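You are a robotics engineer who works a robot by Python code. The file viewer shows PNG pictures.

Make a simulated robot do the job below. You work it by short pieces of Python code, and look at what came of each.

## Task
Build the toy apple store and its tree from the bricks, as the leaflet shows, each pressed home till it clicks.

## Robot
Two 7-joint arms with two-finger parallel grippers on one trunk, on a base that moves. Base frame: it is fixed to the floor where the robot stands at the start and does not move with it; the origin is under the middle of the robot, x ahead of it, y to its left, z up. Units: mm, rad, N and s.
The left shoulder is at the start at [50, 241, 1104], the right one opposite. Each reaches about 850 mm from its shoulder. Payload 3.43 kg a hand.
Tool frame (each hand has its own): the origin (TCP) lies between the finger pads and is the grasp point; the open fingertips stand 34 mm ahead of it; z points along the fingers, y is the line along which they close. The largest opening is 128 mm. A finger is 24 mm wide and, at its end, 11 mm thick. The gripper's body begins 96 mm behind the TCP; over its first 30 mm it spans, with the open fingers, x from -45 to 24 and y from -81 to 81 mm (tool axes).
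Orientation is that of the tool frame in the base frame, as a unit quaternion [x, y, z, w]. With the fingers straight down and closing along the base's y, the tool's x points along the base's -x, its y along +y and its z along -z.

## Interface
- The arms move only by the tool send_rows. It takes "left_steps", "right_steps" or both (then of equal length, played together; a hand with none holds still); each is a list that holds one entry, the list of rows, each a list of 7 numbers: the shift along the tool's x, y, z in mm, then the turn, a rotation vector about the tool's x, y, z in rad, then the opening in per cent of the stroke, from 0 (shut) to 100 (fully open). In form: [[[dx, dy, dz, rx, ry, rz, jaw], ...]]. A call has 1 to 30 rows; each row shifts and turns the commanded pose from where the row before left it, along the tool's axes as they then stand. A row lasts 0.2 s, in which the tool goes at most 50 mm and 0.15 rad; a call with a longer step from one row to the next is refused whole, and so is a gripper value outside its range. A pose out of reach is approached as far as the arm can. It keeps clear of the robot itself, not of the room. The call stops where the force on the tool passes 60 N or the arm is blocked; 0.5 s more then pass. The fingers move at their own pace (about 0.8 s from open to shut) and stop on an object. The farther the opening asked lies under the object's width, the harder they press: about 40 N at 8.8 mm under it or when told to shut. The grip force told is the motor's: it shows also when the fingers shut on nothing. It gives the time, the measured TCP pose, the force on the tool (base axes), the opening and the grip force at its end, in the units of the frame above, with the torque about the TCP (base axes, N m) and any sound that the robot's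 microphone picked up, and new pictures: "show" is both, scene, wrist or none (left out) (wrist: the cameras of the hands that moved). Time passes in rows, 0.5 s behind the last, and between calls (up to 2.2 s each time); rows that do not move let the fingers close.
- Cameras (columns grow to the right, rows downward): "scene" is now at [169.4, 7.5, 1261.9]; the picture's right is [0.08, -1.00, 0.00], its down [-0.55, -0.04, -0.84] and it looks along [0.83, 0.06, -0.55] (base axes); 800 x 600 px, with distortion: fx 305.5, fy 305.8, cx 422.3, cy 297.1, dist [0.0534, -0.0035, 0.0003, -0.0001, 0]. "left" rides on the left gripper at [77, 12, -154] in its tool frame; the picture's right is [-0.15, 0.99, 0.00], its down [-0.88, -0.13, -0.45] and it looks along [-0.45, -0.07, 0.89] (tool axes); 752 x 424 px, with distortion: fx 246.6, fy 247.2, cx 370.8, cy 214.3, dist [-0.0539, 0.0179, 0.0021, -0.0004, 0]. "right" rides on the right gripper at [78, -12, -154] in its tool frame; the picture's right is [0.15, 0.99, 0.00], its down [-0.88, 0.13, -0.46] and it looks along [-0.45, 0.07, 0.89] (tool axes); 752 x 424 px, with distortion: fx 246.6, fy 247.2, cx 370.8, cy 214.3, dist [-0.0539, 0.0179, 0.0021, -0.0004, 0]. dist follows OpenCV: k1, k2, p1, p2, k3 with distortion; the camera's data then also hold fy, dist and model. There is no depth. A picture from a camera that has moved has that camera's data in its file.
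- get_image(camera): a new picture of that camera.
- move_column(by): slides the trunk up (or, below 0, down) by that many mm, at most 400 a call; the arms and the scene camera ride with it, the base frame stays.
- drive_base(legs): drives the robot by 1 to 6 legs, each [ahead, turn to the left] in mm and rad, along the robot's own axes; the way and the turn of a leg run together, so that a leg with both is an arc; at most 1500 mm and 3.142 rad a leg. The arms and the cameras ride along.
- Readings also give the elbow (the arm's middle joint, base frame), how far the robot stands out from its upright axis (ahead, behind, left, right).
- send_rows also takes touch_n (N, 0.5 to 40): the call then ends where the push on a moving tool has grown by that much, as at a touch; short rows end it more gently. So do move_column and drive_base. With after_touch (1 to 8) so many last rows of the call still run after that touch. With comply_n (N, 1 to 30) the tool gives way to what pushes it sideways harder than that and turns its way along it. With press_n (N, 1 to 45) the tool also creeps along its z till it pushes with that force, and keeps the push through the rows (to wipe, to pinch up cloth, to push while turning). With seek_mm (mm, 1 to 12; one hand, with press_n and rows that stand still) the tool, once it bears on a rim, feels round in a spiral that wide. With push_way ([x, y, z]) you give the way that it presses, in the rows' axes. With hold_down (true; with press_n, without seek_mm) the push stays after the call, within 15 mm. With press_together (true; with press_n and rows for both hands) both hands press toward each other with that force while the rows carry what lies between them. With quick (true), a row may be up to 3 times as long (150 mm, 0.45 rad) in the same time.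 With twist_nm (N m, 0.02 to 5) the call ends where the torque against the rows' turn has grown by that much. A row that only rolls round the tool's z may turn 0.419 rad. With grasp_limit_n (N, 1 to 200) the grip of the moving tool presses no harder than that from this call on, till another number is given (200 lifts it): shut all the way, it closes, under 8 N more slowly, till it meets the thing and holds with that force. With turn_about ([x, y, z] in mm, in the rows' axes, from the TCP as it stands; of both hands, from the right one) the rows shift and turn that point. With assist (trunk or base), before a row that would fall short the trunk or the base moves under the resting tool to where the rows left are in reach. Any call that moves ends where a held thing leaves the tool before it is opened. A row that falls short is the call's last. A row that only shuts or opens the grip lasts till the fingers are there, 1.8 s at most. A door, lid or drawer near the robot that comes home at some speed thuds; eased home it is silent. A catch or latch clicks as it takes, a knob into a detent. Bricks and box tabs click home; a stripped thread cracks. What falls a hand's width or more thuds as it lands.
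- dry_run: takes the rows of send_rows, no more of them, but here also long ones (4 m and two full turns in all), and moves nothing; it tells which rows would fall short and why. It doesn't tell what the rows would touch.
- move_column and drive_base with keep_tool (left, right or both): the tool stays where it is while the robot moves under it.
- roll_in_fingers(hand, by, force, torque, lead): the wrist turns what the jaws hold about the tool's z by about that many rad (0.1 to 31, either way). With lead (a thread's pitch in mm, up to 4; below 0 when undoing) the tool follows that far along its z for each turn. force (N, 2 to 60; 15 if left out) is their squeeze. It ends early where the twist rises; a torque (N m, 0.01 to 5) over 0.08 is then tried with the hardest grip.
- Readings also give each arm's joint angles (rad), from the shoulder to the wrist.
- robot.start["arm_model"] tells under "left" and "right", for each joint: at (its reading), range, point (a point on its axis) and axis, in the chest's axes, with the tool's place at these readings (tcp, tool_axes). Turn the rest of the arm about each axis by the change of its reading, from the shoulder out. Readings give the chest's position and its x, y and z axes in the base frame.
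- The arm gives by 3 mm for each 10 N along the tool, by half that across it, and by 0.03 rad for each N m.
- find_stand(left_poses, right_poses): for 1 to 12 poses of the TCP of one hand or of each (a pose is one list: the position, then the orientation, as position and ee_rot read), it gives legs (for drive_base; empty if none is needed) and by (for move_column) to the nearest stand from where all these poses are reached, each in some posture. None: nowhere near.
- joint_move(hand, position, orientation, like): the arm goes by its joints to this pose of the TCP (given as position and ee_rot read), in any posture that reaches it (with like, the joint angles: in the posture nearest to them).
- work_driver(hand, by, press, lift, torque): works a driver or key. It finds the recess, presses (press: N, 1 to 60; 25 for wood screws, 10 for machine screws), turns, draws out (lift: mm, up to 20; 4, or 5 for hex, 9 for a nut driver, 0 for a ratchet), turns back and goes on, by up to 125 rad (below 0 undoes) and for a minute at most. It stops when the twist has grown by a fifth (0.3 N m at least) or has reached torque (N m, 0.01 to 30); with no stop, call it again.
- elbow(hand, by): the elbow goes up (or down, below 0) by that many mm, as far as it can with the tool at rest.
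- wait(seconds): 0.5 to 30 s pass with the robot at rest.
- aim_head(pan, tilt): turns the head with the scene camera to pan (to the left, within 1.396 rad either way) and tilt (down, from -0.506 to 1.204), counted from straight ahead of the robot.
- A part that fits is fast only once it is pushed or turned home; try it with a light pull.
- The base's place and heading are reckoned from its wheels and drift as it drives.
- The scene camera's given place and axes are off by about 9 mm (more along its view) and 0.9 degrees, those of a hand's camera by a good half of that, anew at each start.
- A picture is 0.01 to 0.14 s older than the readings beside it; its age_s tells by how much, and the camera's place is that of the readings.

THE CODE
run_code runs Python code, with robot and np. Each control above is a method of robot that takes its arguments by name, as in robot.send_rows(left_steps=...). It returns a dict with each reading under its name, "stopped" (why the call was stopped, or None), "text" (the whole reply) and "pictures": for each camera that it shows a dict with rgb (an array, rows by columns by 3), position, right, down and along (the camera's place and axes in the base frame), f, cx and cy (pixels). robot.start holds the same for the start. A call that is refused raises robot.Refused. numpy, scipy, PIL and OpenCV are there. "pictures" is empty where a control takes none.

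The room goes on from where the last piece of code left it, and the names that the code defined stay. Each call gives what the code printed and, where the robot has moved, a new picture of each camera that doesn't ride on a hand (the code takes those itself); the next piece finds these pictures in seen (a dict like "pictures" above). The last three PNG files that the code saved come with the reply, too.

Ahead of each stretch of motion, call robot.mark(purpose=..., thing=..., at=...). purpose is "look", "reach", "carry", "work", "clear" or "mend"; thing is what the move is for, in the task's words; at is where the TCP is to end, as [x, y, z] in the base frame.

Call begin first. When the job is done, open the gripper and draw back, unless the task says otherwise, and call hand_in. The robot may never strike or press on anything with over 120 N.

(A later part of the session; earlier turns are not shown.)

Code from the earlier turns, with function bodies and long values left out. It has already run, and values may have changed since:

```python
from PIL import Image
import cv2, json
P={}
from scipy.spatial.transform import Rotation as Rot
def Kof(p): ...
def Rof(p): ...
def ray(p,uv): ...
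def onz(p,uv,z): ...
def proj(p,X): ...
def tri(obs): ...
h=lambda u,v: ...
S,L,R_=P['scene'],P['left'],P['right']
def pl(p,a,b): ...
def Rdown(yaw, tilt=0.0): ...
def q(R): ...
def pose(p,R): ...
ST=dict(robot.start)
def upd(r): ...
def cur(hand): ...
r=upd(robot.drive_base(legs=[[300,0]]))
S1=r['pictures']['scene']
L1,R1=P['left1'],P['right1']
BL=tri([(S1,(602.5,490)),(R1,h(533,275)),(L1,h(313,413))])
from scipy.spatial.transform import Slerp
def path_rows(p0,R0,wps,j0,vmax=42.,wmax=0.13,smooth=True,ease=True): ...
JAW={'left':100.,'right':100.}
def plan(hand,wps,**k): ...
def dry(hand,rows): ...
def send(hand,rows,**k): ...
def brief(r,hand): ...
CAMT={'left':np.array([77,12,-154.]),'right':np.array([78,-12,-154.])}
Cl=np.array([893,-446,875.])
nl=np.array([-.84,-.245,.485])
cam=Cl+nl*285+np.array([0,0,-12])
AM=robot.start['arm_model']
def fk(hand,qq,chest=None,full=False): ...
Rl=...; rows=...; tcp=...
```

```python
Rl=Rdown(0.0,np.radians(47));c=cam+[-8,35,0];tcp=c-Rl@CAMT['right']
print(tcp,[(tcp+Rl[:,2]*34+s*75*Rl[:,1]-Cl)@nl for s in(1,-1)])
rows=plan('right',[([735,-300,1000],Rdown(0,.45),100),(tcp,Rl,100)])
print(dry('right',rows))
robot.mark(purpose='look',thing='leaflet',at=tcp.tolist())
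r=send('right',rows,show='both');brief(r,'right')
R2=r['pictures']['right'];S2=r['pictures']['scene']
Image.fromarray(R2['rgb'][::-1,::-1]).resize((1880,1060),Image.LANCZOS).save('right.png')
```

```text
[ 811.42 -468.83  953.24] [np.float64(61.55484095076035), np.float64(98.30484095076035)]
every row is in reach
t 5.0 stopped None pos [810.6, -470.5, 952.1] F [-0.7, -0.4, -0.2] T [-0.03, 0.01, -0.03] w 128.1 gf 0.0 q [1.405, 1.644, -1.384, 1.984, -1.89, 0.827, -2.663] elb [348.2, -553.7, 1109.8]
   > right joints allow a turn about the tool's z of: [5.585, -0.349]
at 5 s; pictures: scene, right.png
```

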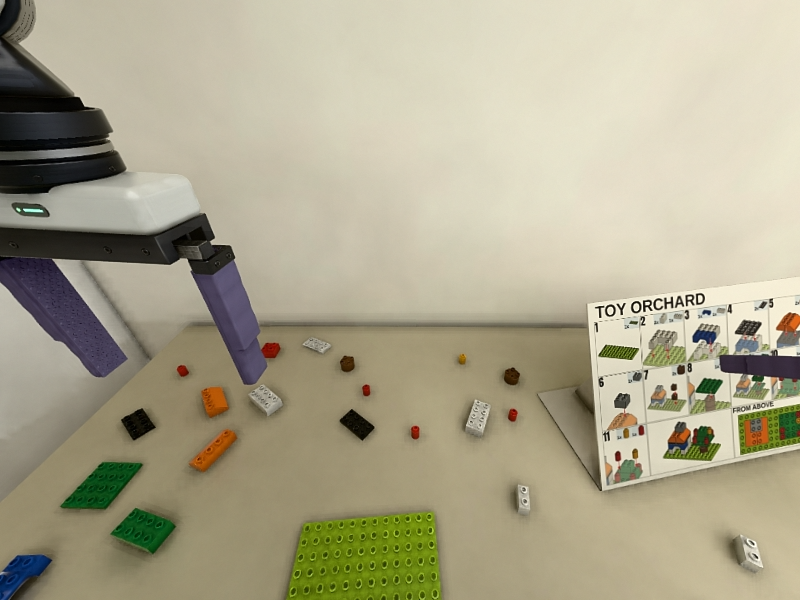

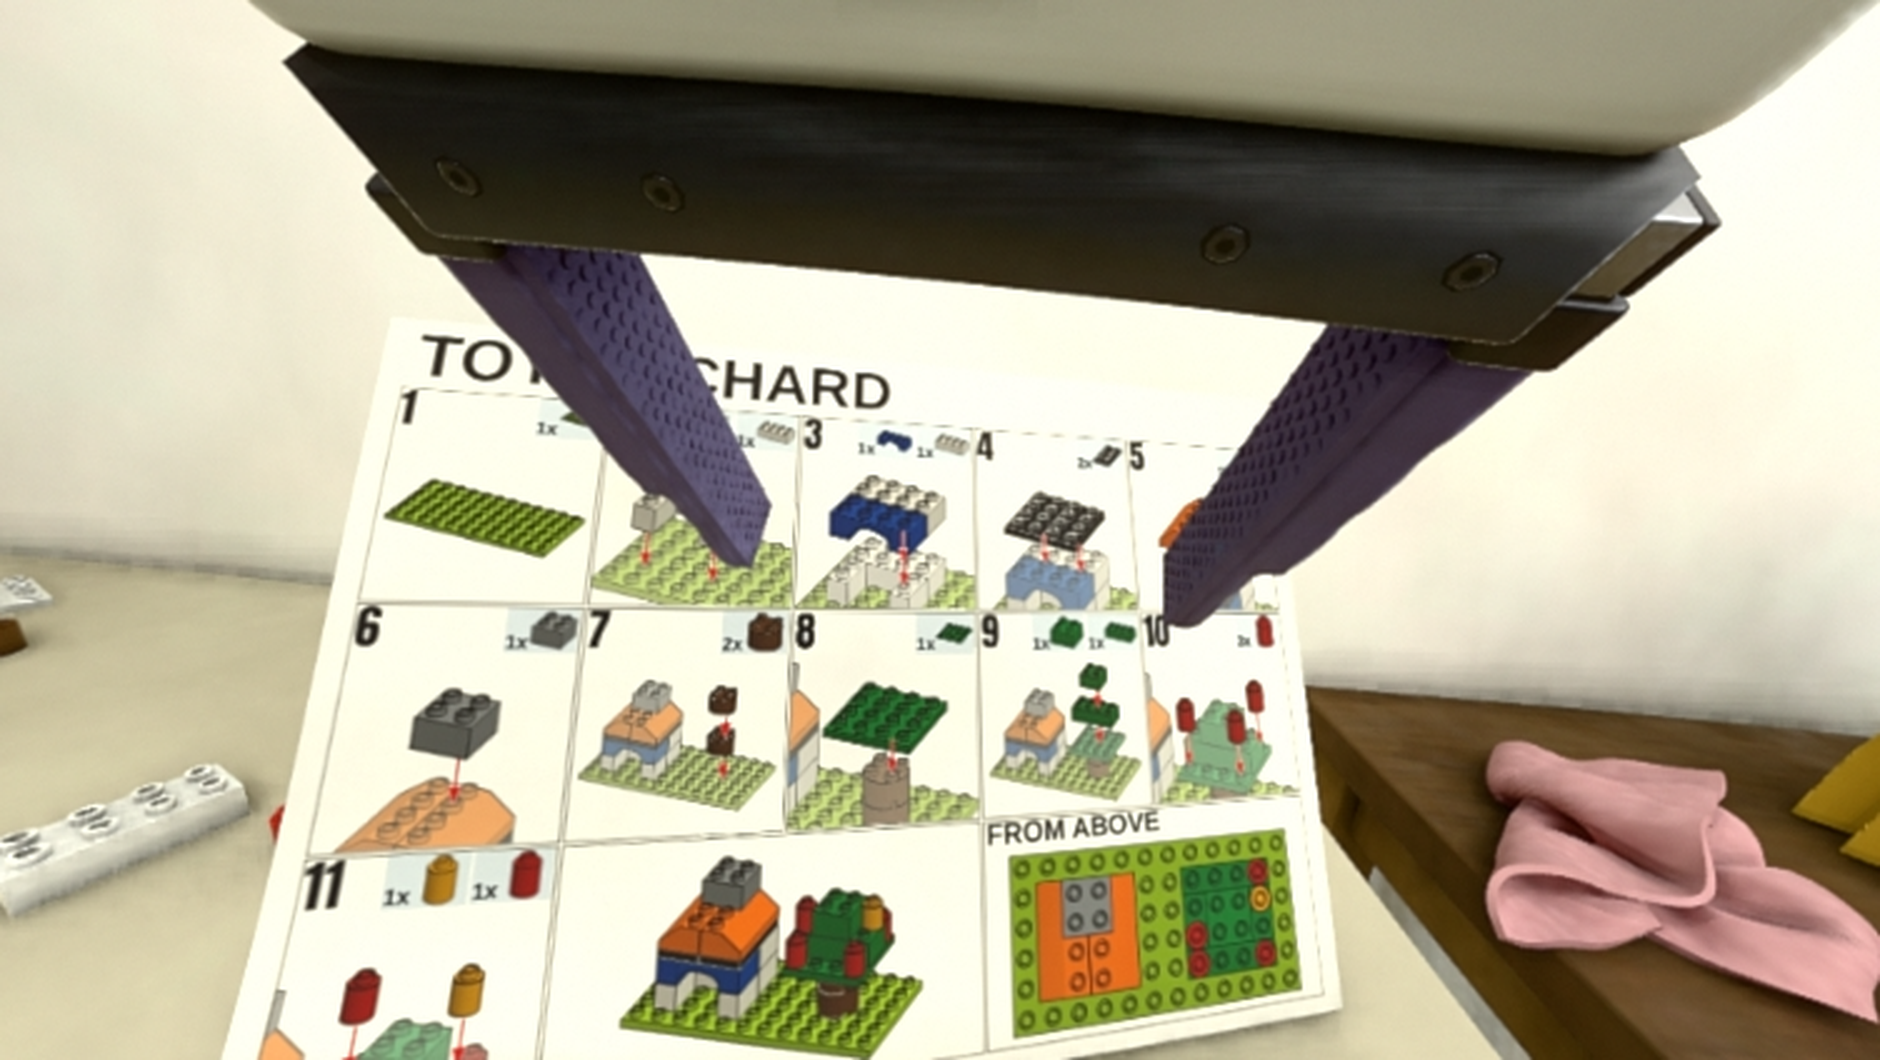

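```python
def crop(img,box,s,name=None,flip=False):
    a=img[::-1,::-1] if flip else img
    x0,y0,x1,y1=box
    im=Image.fromarray(np.ascontiguousarray(a[y0:y1,x0:x1])).resize((int((x1-x0)*s),int((y1-y0)*s)),Image.LANCZOS)
    if name: im.save(name)
    return im
crop(R2['rgb'],(225,155,525,340),6,'a.png',True)
crop(R2['rgb'],(230,315,540,424),6,'b.png',True)
crop(S2['rgb'],(590,290,800,490),7,'c.png')
```

```text
at 5 s; pictures: a.png, b.png, c.png
```

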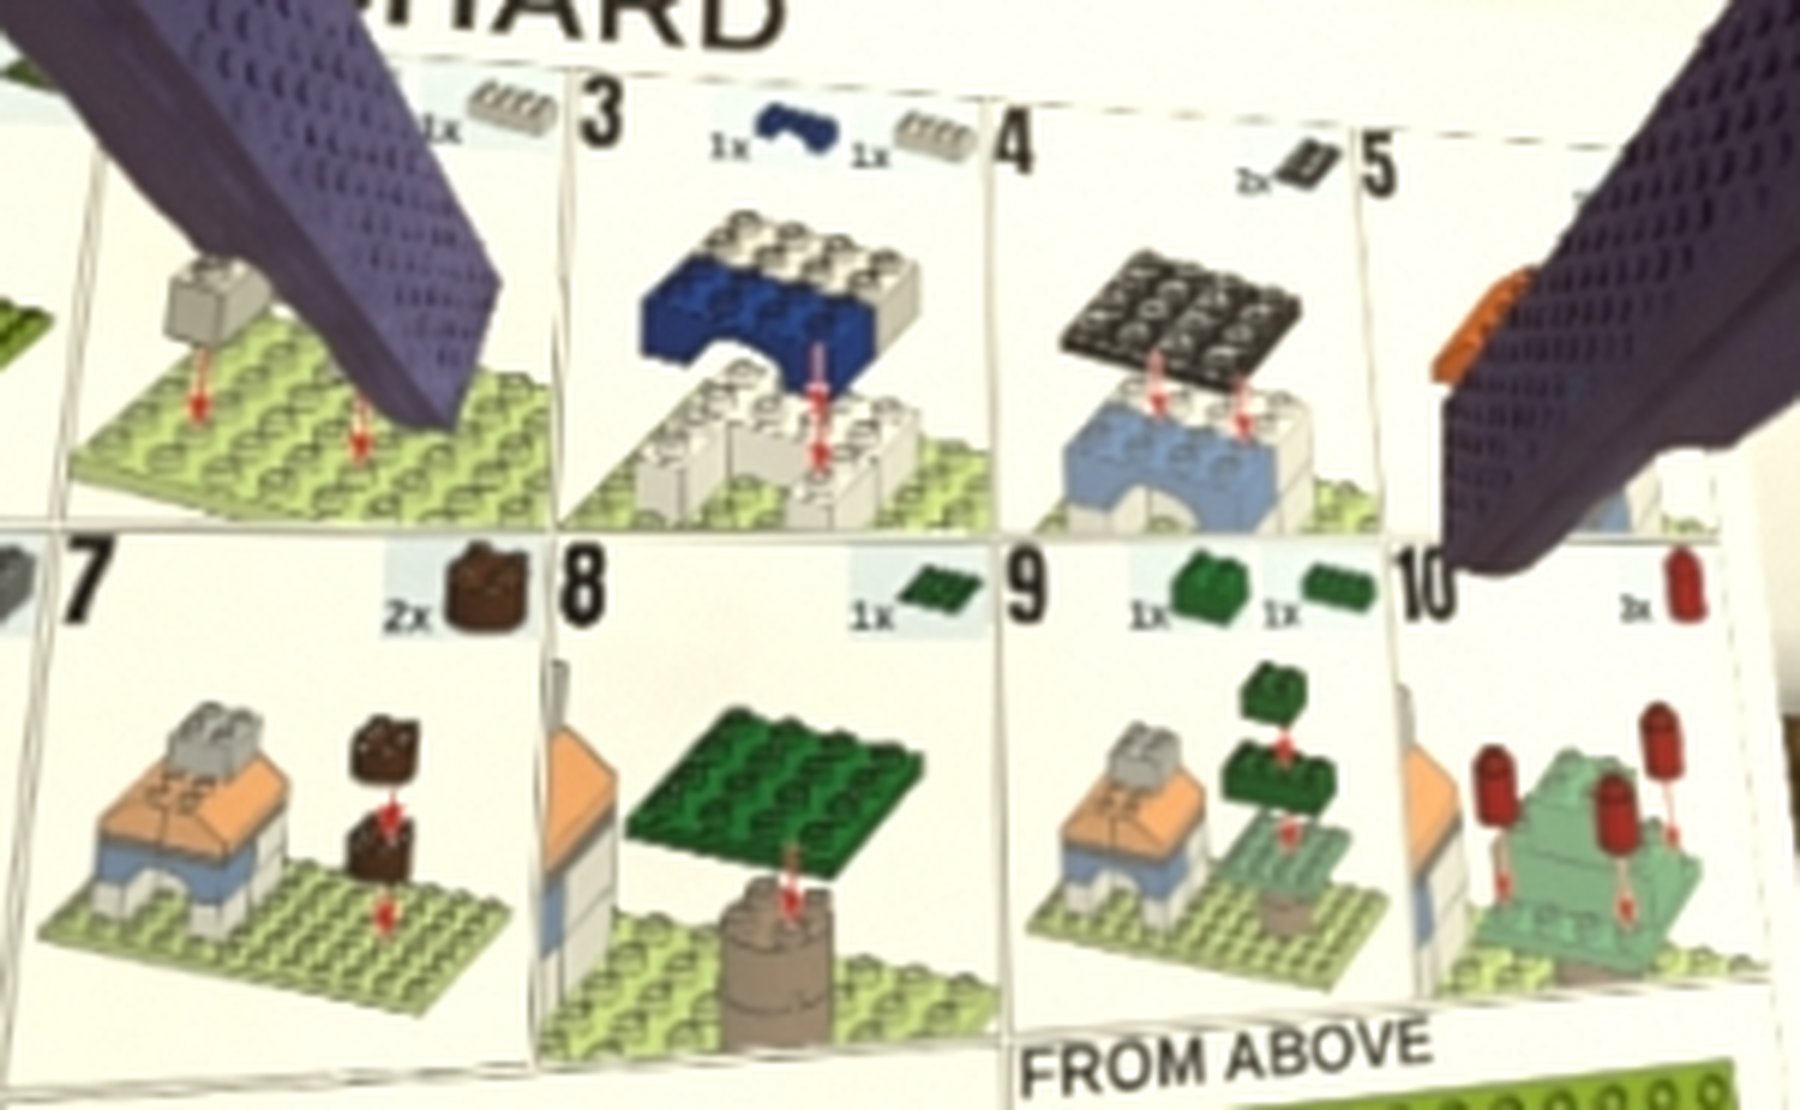

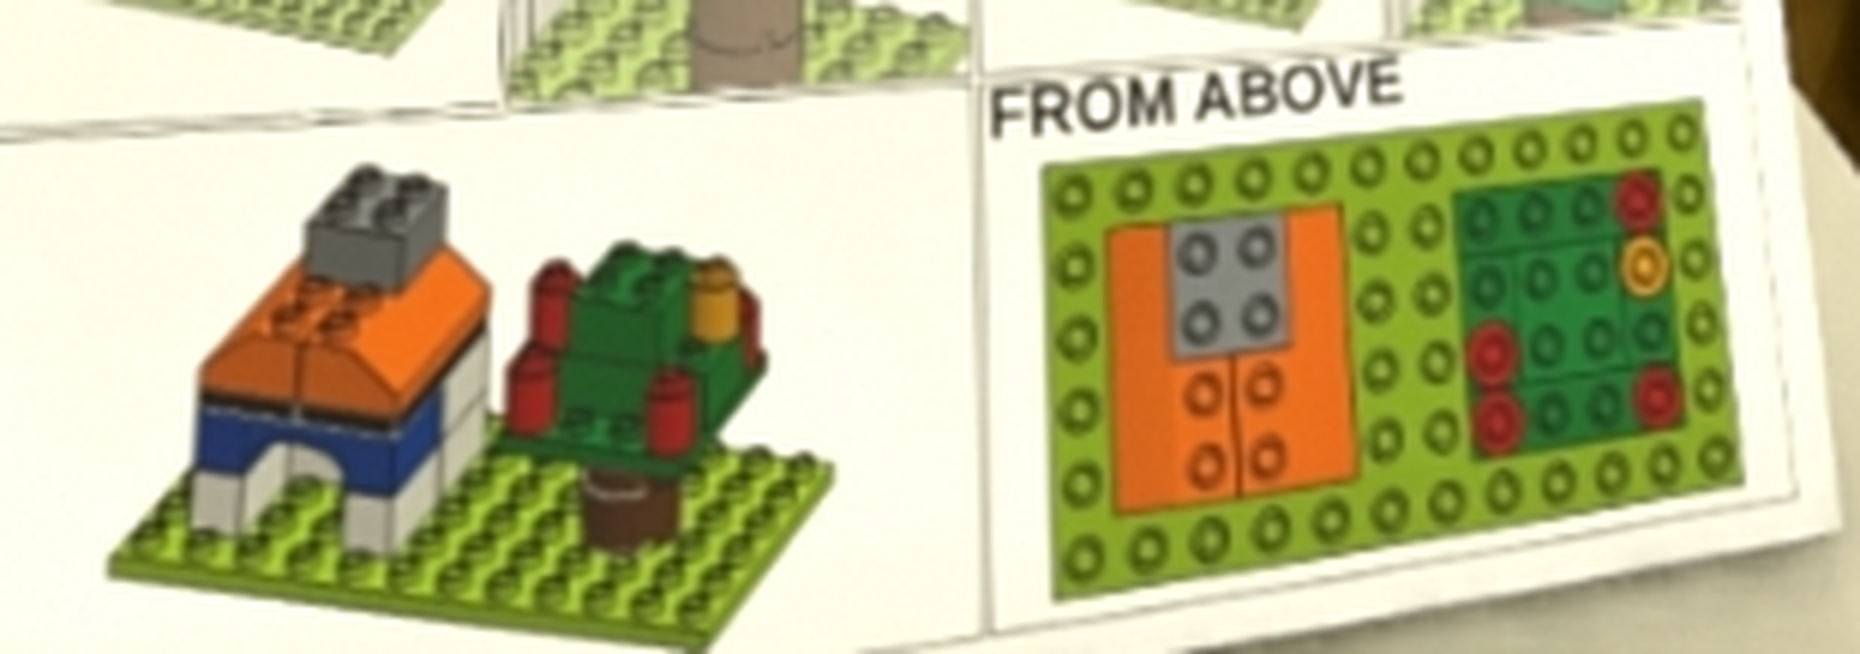

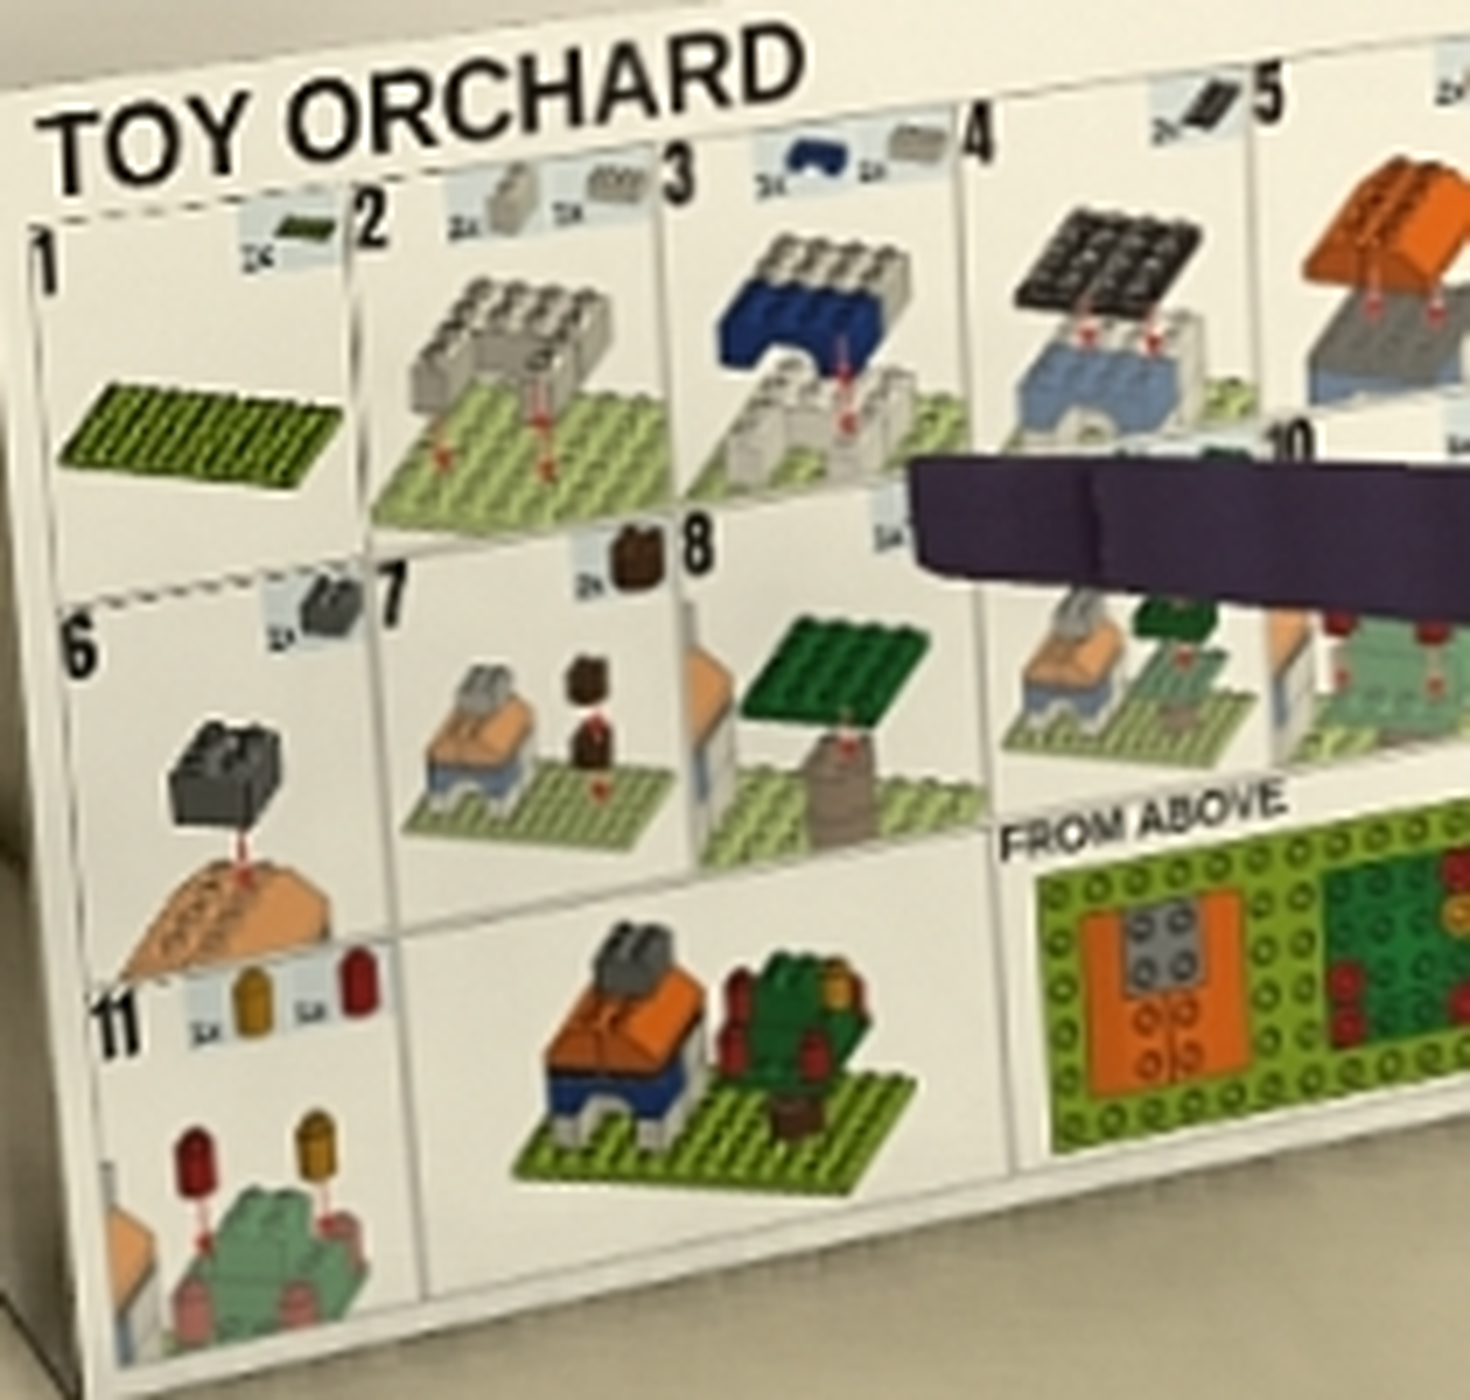

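```python
robot.mark(purpose='look',thing='base plate and bricks',at=ST['right_position'])
r=upd(robot.aim_head(pan=0.2,tilt=1.05));S3=r['pictures']['scene']
print({k:v for k,v in S3.items() if k!='rgb'})
L3=robot.get_image(camera='left')['pictures']['left']
crop(R1['rgb'],(425,45,580,135),10,'a.png')
Image.fromarray(S3['rgb']).resize((1600,1200),Image.LANCZOS).save('b.png')
```

```text
{'position': array([ 443.4,   14.3, 1221.9]), 'right': array([ 0.2 , -0.98,  0.  ]), 'down': array([-0.85, -0.17, -0.5 ]), 'along': array([ 0.49,  0.1 , -0.87]), 'f': 305.5, 'cx': 422.3, 'cy': 297.1, 'fy': 305.8, 'dist': array([ 0.05, -0.  ,  0.  , -0.  ,  0.  ]), 'model': 'radial', 'age_s': 0.028}
at 6 s; pictures: scene, a.png, b.png
```

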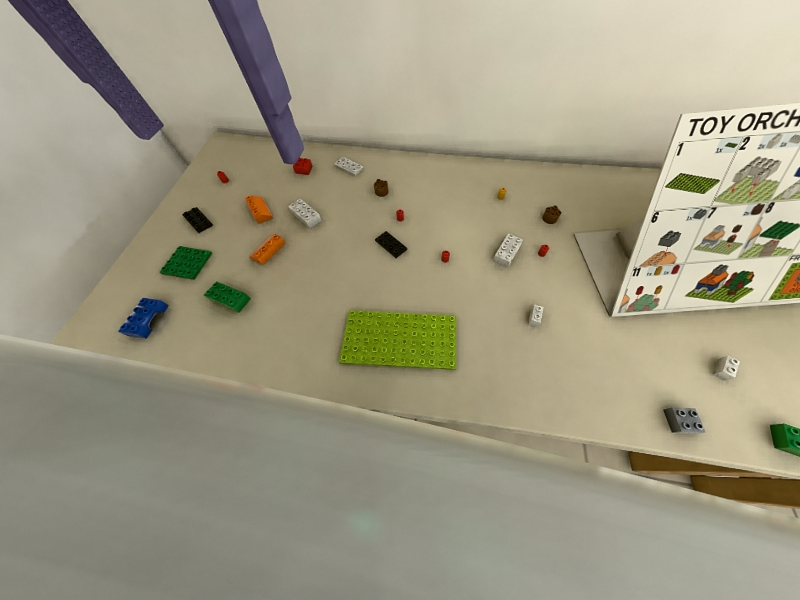

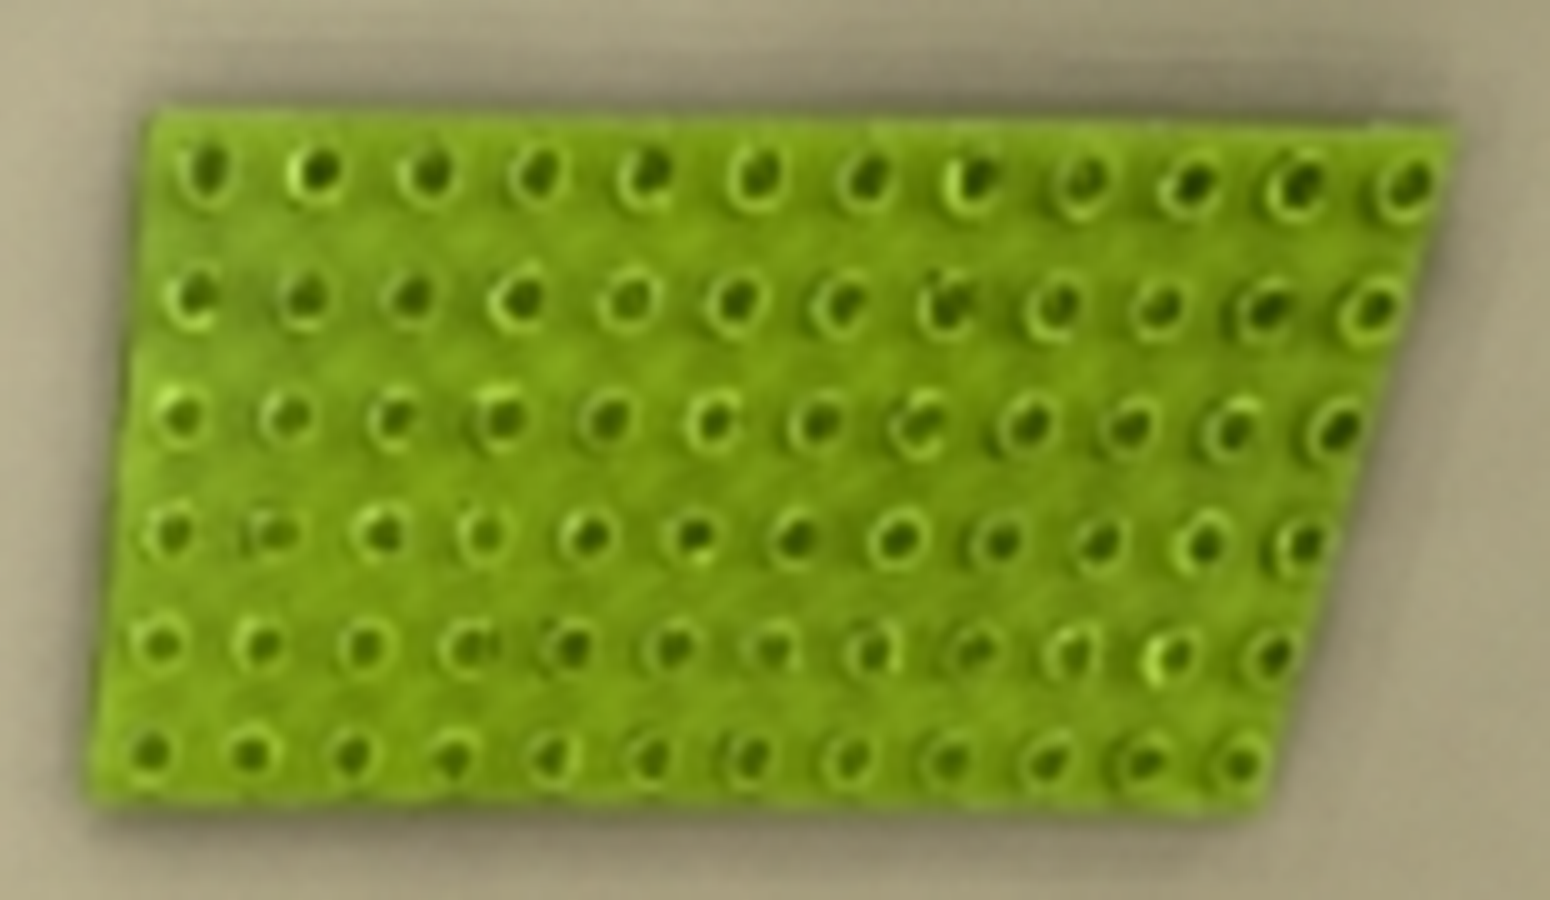

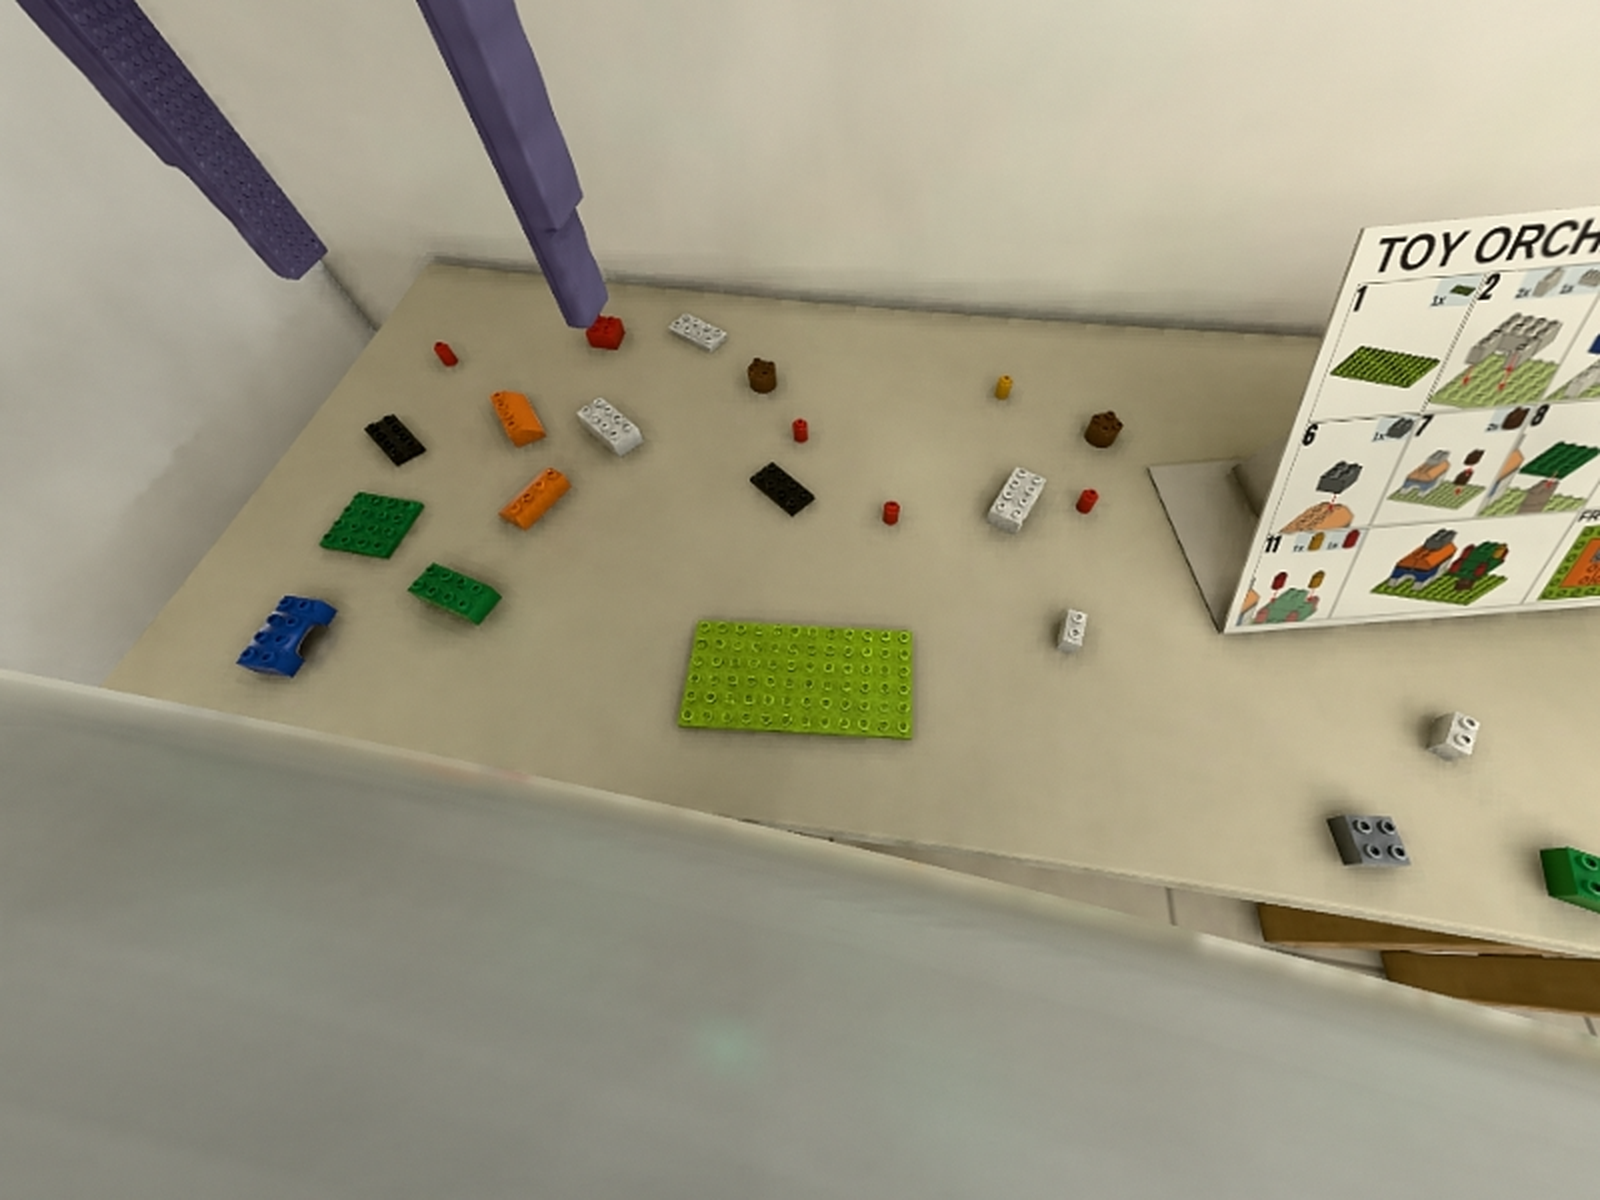

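```python
def topview(p,xr,yr,z,s):
    xs=np.arange(xr[1],xr[0],-1/s);ys=np.arange(yr[1],yr[0],-1/s)
    X,Y=np.meshgrid(xs,ys,indexing='ij')
    Pw=np.stack([X,Y,np.full_like(X,z)],-1).reshape(-1,3)
    uv=fproj(p,Pw).reshape(X.shape+(2,)).astype(np.float32)
    return cv2.remap(p['rgb'],uv[...,0],uv[...,1],cv2.INTER_CUBIC)
def fproj(p,X):
    Y=(np.atleast_2d(X)-p['position'])@Rof(p)
    x=Y[:,0]/Y[:,2];y=Y[:,1]/Y[:,2];k1,k2,p1,p2,k3=p['dist'];r2=x*x+y*y
    d=1+k1*r2+k2*r2*r2+k3*r2**3
    return np.stack([p['f']*(x*d+2*p1*x*y+p2*(r2+2*x*x))+p['cx'],p['fy']*(y*d+p1*(r2+2*y*y)+2*p2*x*y)+p['cy']],1)
im=topview(S3,(520,1080),(-520,660),741,1.5).copy()
for x in range(550,1080,50):
    v=int((1080-x)*1.5);cv2.line(im,(0,v),(12,v),(0,0,255),1);cv2.putText(im,str(x),(14,v+4),0,.45,(0,0,255),1)
for y in range(-500,660,100):
    u=int((660-y)*1.5);cv2.line(im,(u,0),(u,12),(0,0,255),1);cv2.putText(im,str(y),(u-12,26),0,.45,(0,0,255),1)
Image.fromarray(im).save('a.png')
```

```text
at 6 s; pictures: a.png
```

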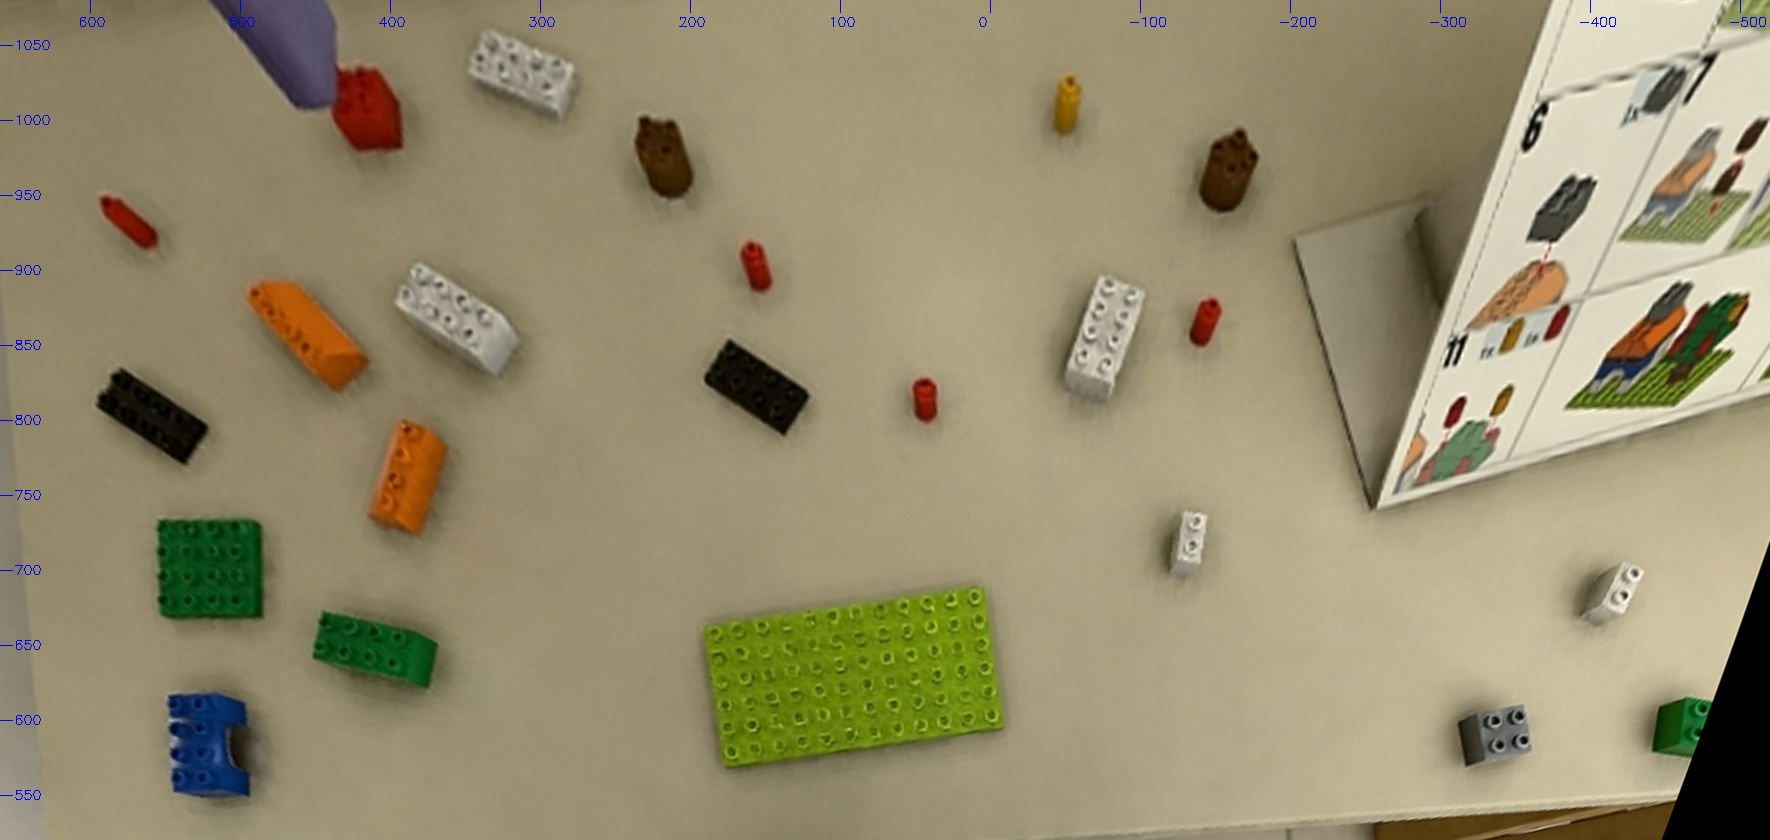

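```python
D=np.radians
jaw=lambda mm: float(np.clip(mm/128*100,0,100))
tg=np.array([686,-424,826.])
rows=plan('right',[([735,-445,890],Rdown(D(-12),D(22)),jaw(80)),(tg,Rdown(D(-22)),jaw(46))])
print(len(rows),dry('right',rows))
robot.mark(purpose='reach',thing='white 1x2 brick',at=tg.tolist())
r=send('right',rows,show='wrist');brief(r,'right')
def keep(r,hand):
    p=dict(r['pictures'][hand]);p['tcp']=np.array(r[hand+'_position']);p['Rt']=Rot.from_quat(r[hand+'_ee_rot']).as_matrix();p['w']=r[hand+'_grip_width'];p['cam']=hand
    return p
R4=keep(r,'right')
crop(R4['rgb'],(0,0,752,424),2,'a.png')
crop(R4['rgb'],(300,110,450,260),8,'b.png')
```

```text
8 every row is in reach
t 8.4 stopped None pos [687.2, -423.3, 828.6] F [0.9, 0.6, 0.6] T [0.03, 0.0, -0.01] w 45.8 gf 0.1 q [1.286, 1.429, -1.395, 1.92, -1.646, 1.485, -2.271] elb [412.6, -543.8, 1091.7]
   > right joints allow a turn about the tool's z of: [5.236, -0.698]
at 8 s; pictures: scene, a.png, b.png
```

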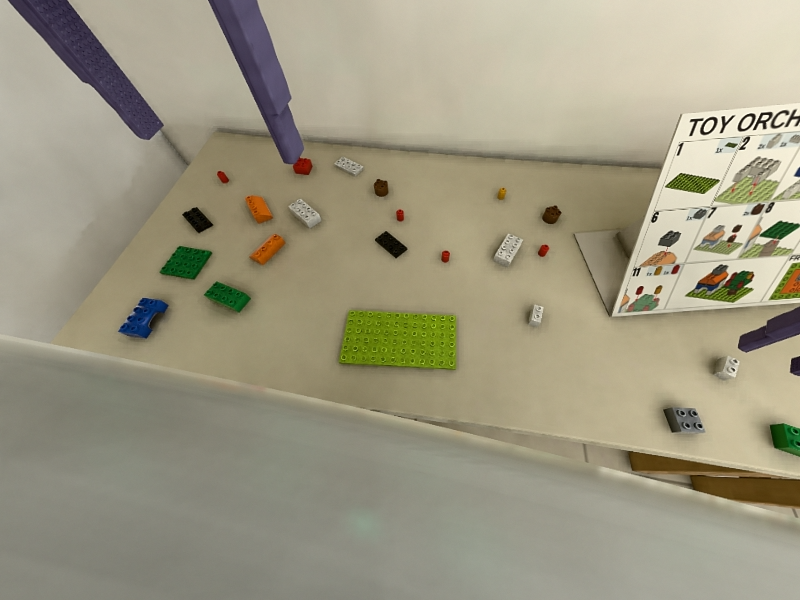

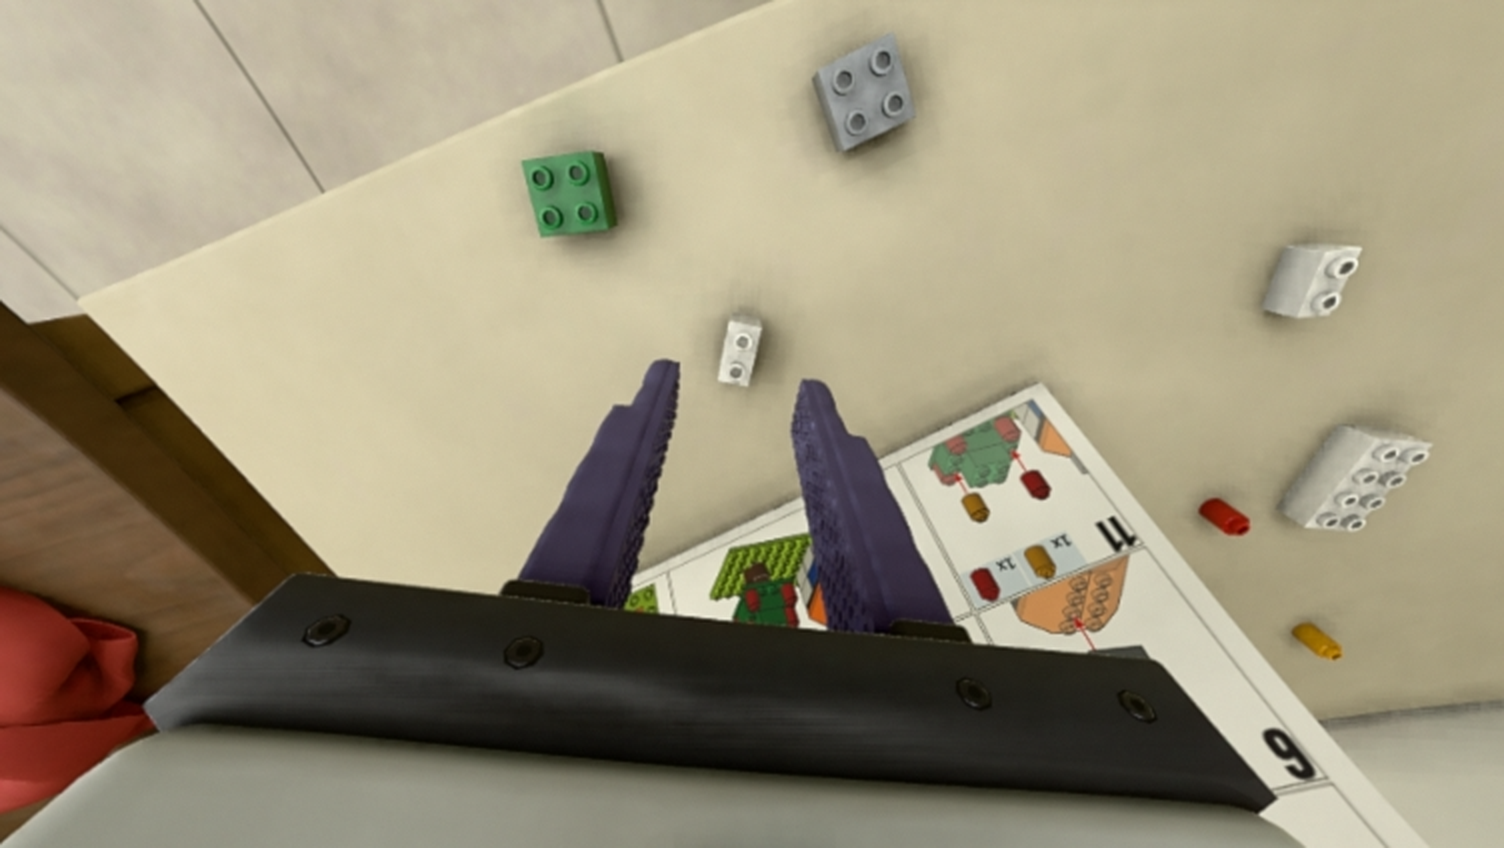

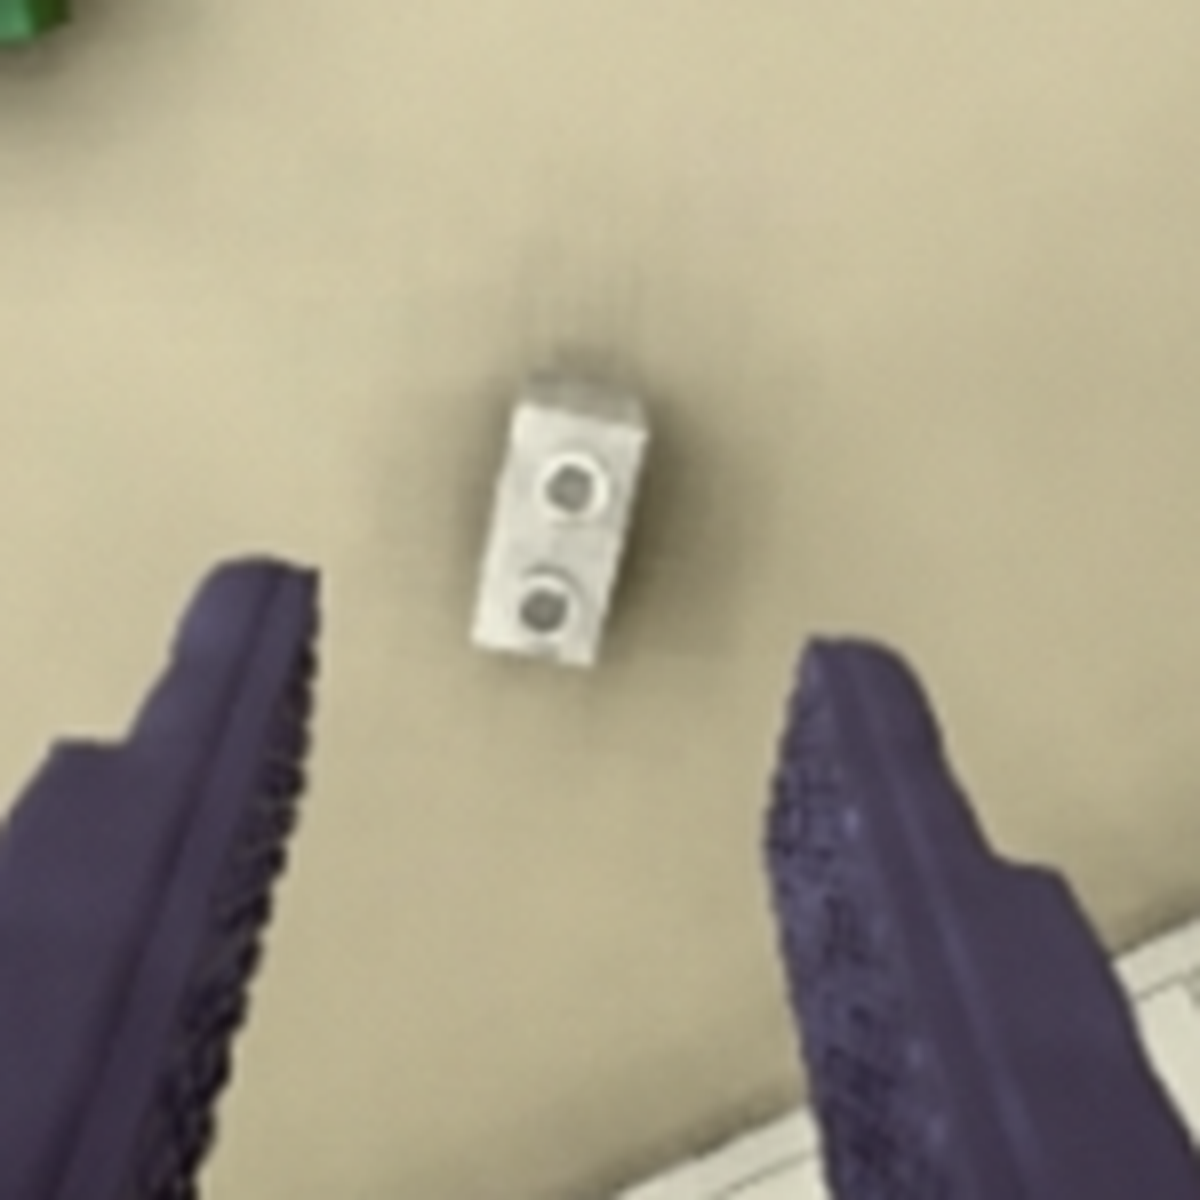

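```python
from scipy import ndimage, optimize
from PIL import ImageDraw
for p,hd,pos in [(R1,'right',[730.9,-100.2,988.5]),(L1,'left',[666.7,245.4,1063.8])]:
    p['tcp']=np.array(pos);p['Rt']=Rdown(0);p['w']=128.;p['cam']=hd
def cam_in_tool(p): return p['Rt'].T@(p['position']-p['tcp']),p['Rt'].T@Rof(p)
print(cam_in_tool(R1),cam_in_tool(R4),cam_in_tool(L1))
def overlay(p,box,s,lines=(),pts=(),name='a.png',gain=1.,gamma=1.):
    a=p['rgb']
    if gain!=1 or gamma!=1: a=np.clip(255*(a/255.)**gamma*gain,0,255).astype(np.uint8)
    im=crop(a,box,s);d=ImageDraw.Draw(im)
    f=lambda uv:[((u-box[0]+.5)*s,(v-box[1]+.5)*s) for u,v in uv]
    for uv,c in lines: d.line(f(uv),fill=c,width=1)
    for uv,c in pts:
        for u,v in f(uv): d.rectangle([u-.5,v-.5,u+.5,v+.5],fill=c)
    if name: im.save(name)
    return im
def fing_lines(p):
    out=[]
    for s in(1,-1):
        y=s*p['w']/2
        T=np.array([[12,y,-60],[12,y,34],[-12,y,34],[-12,y,-60]],float)
        T=np.vstack([np.linspace(a,b,8) for a,b in zip(T,T[1:])])
        out.append((fproj(p,T@p['Rt'].T+p['tcp']),'red'))
        T=np.array([[12,y,34],[12,y+s*11,34]]);out.append((fproj(p,T@p['Rt'].T+p['tcp']),'red'))
    return out
a=overlay(R1,(230,160,520,330),5,fing_lines(R1),name='a.png',gamma=.7)
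a=overlay(L1,(230,160,520,330),5,fing_lines(L1),name='b.png',gamma=.7)
a=overlay(R4,(290,160,450,320),5,fing_lines(R4),name='c.png',gamma=.7)
```

```text
(array([  78.6,  -10.4, -154.4]), array([[ 0.15, -0.88, -0.45],
       [ 0.99,  0.13,  0.07],
       [ 0.  , -0.45,  0.89]])) (array([  79.9 ,  -11.6 , -152.77]), array([[ 0.15, -0.88, -0.45],
       [ 0.99,  0.13,  0.07],
       [-0.  , -0.45,  0.89]])) (array([  76.2,   11.3, -153.4]), array([[-0.14, -0.88, -0.45],
       [ 0.99, -0.13, -0.07],
       [ 0.  , -0.46,  0.89]]))
at 8 s; pictures: a.png, b.png, c.png
```

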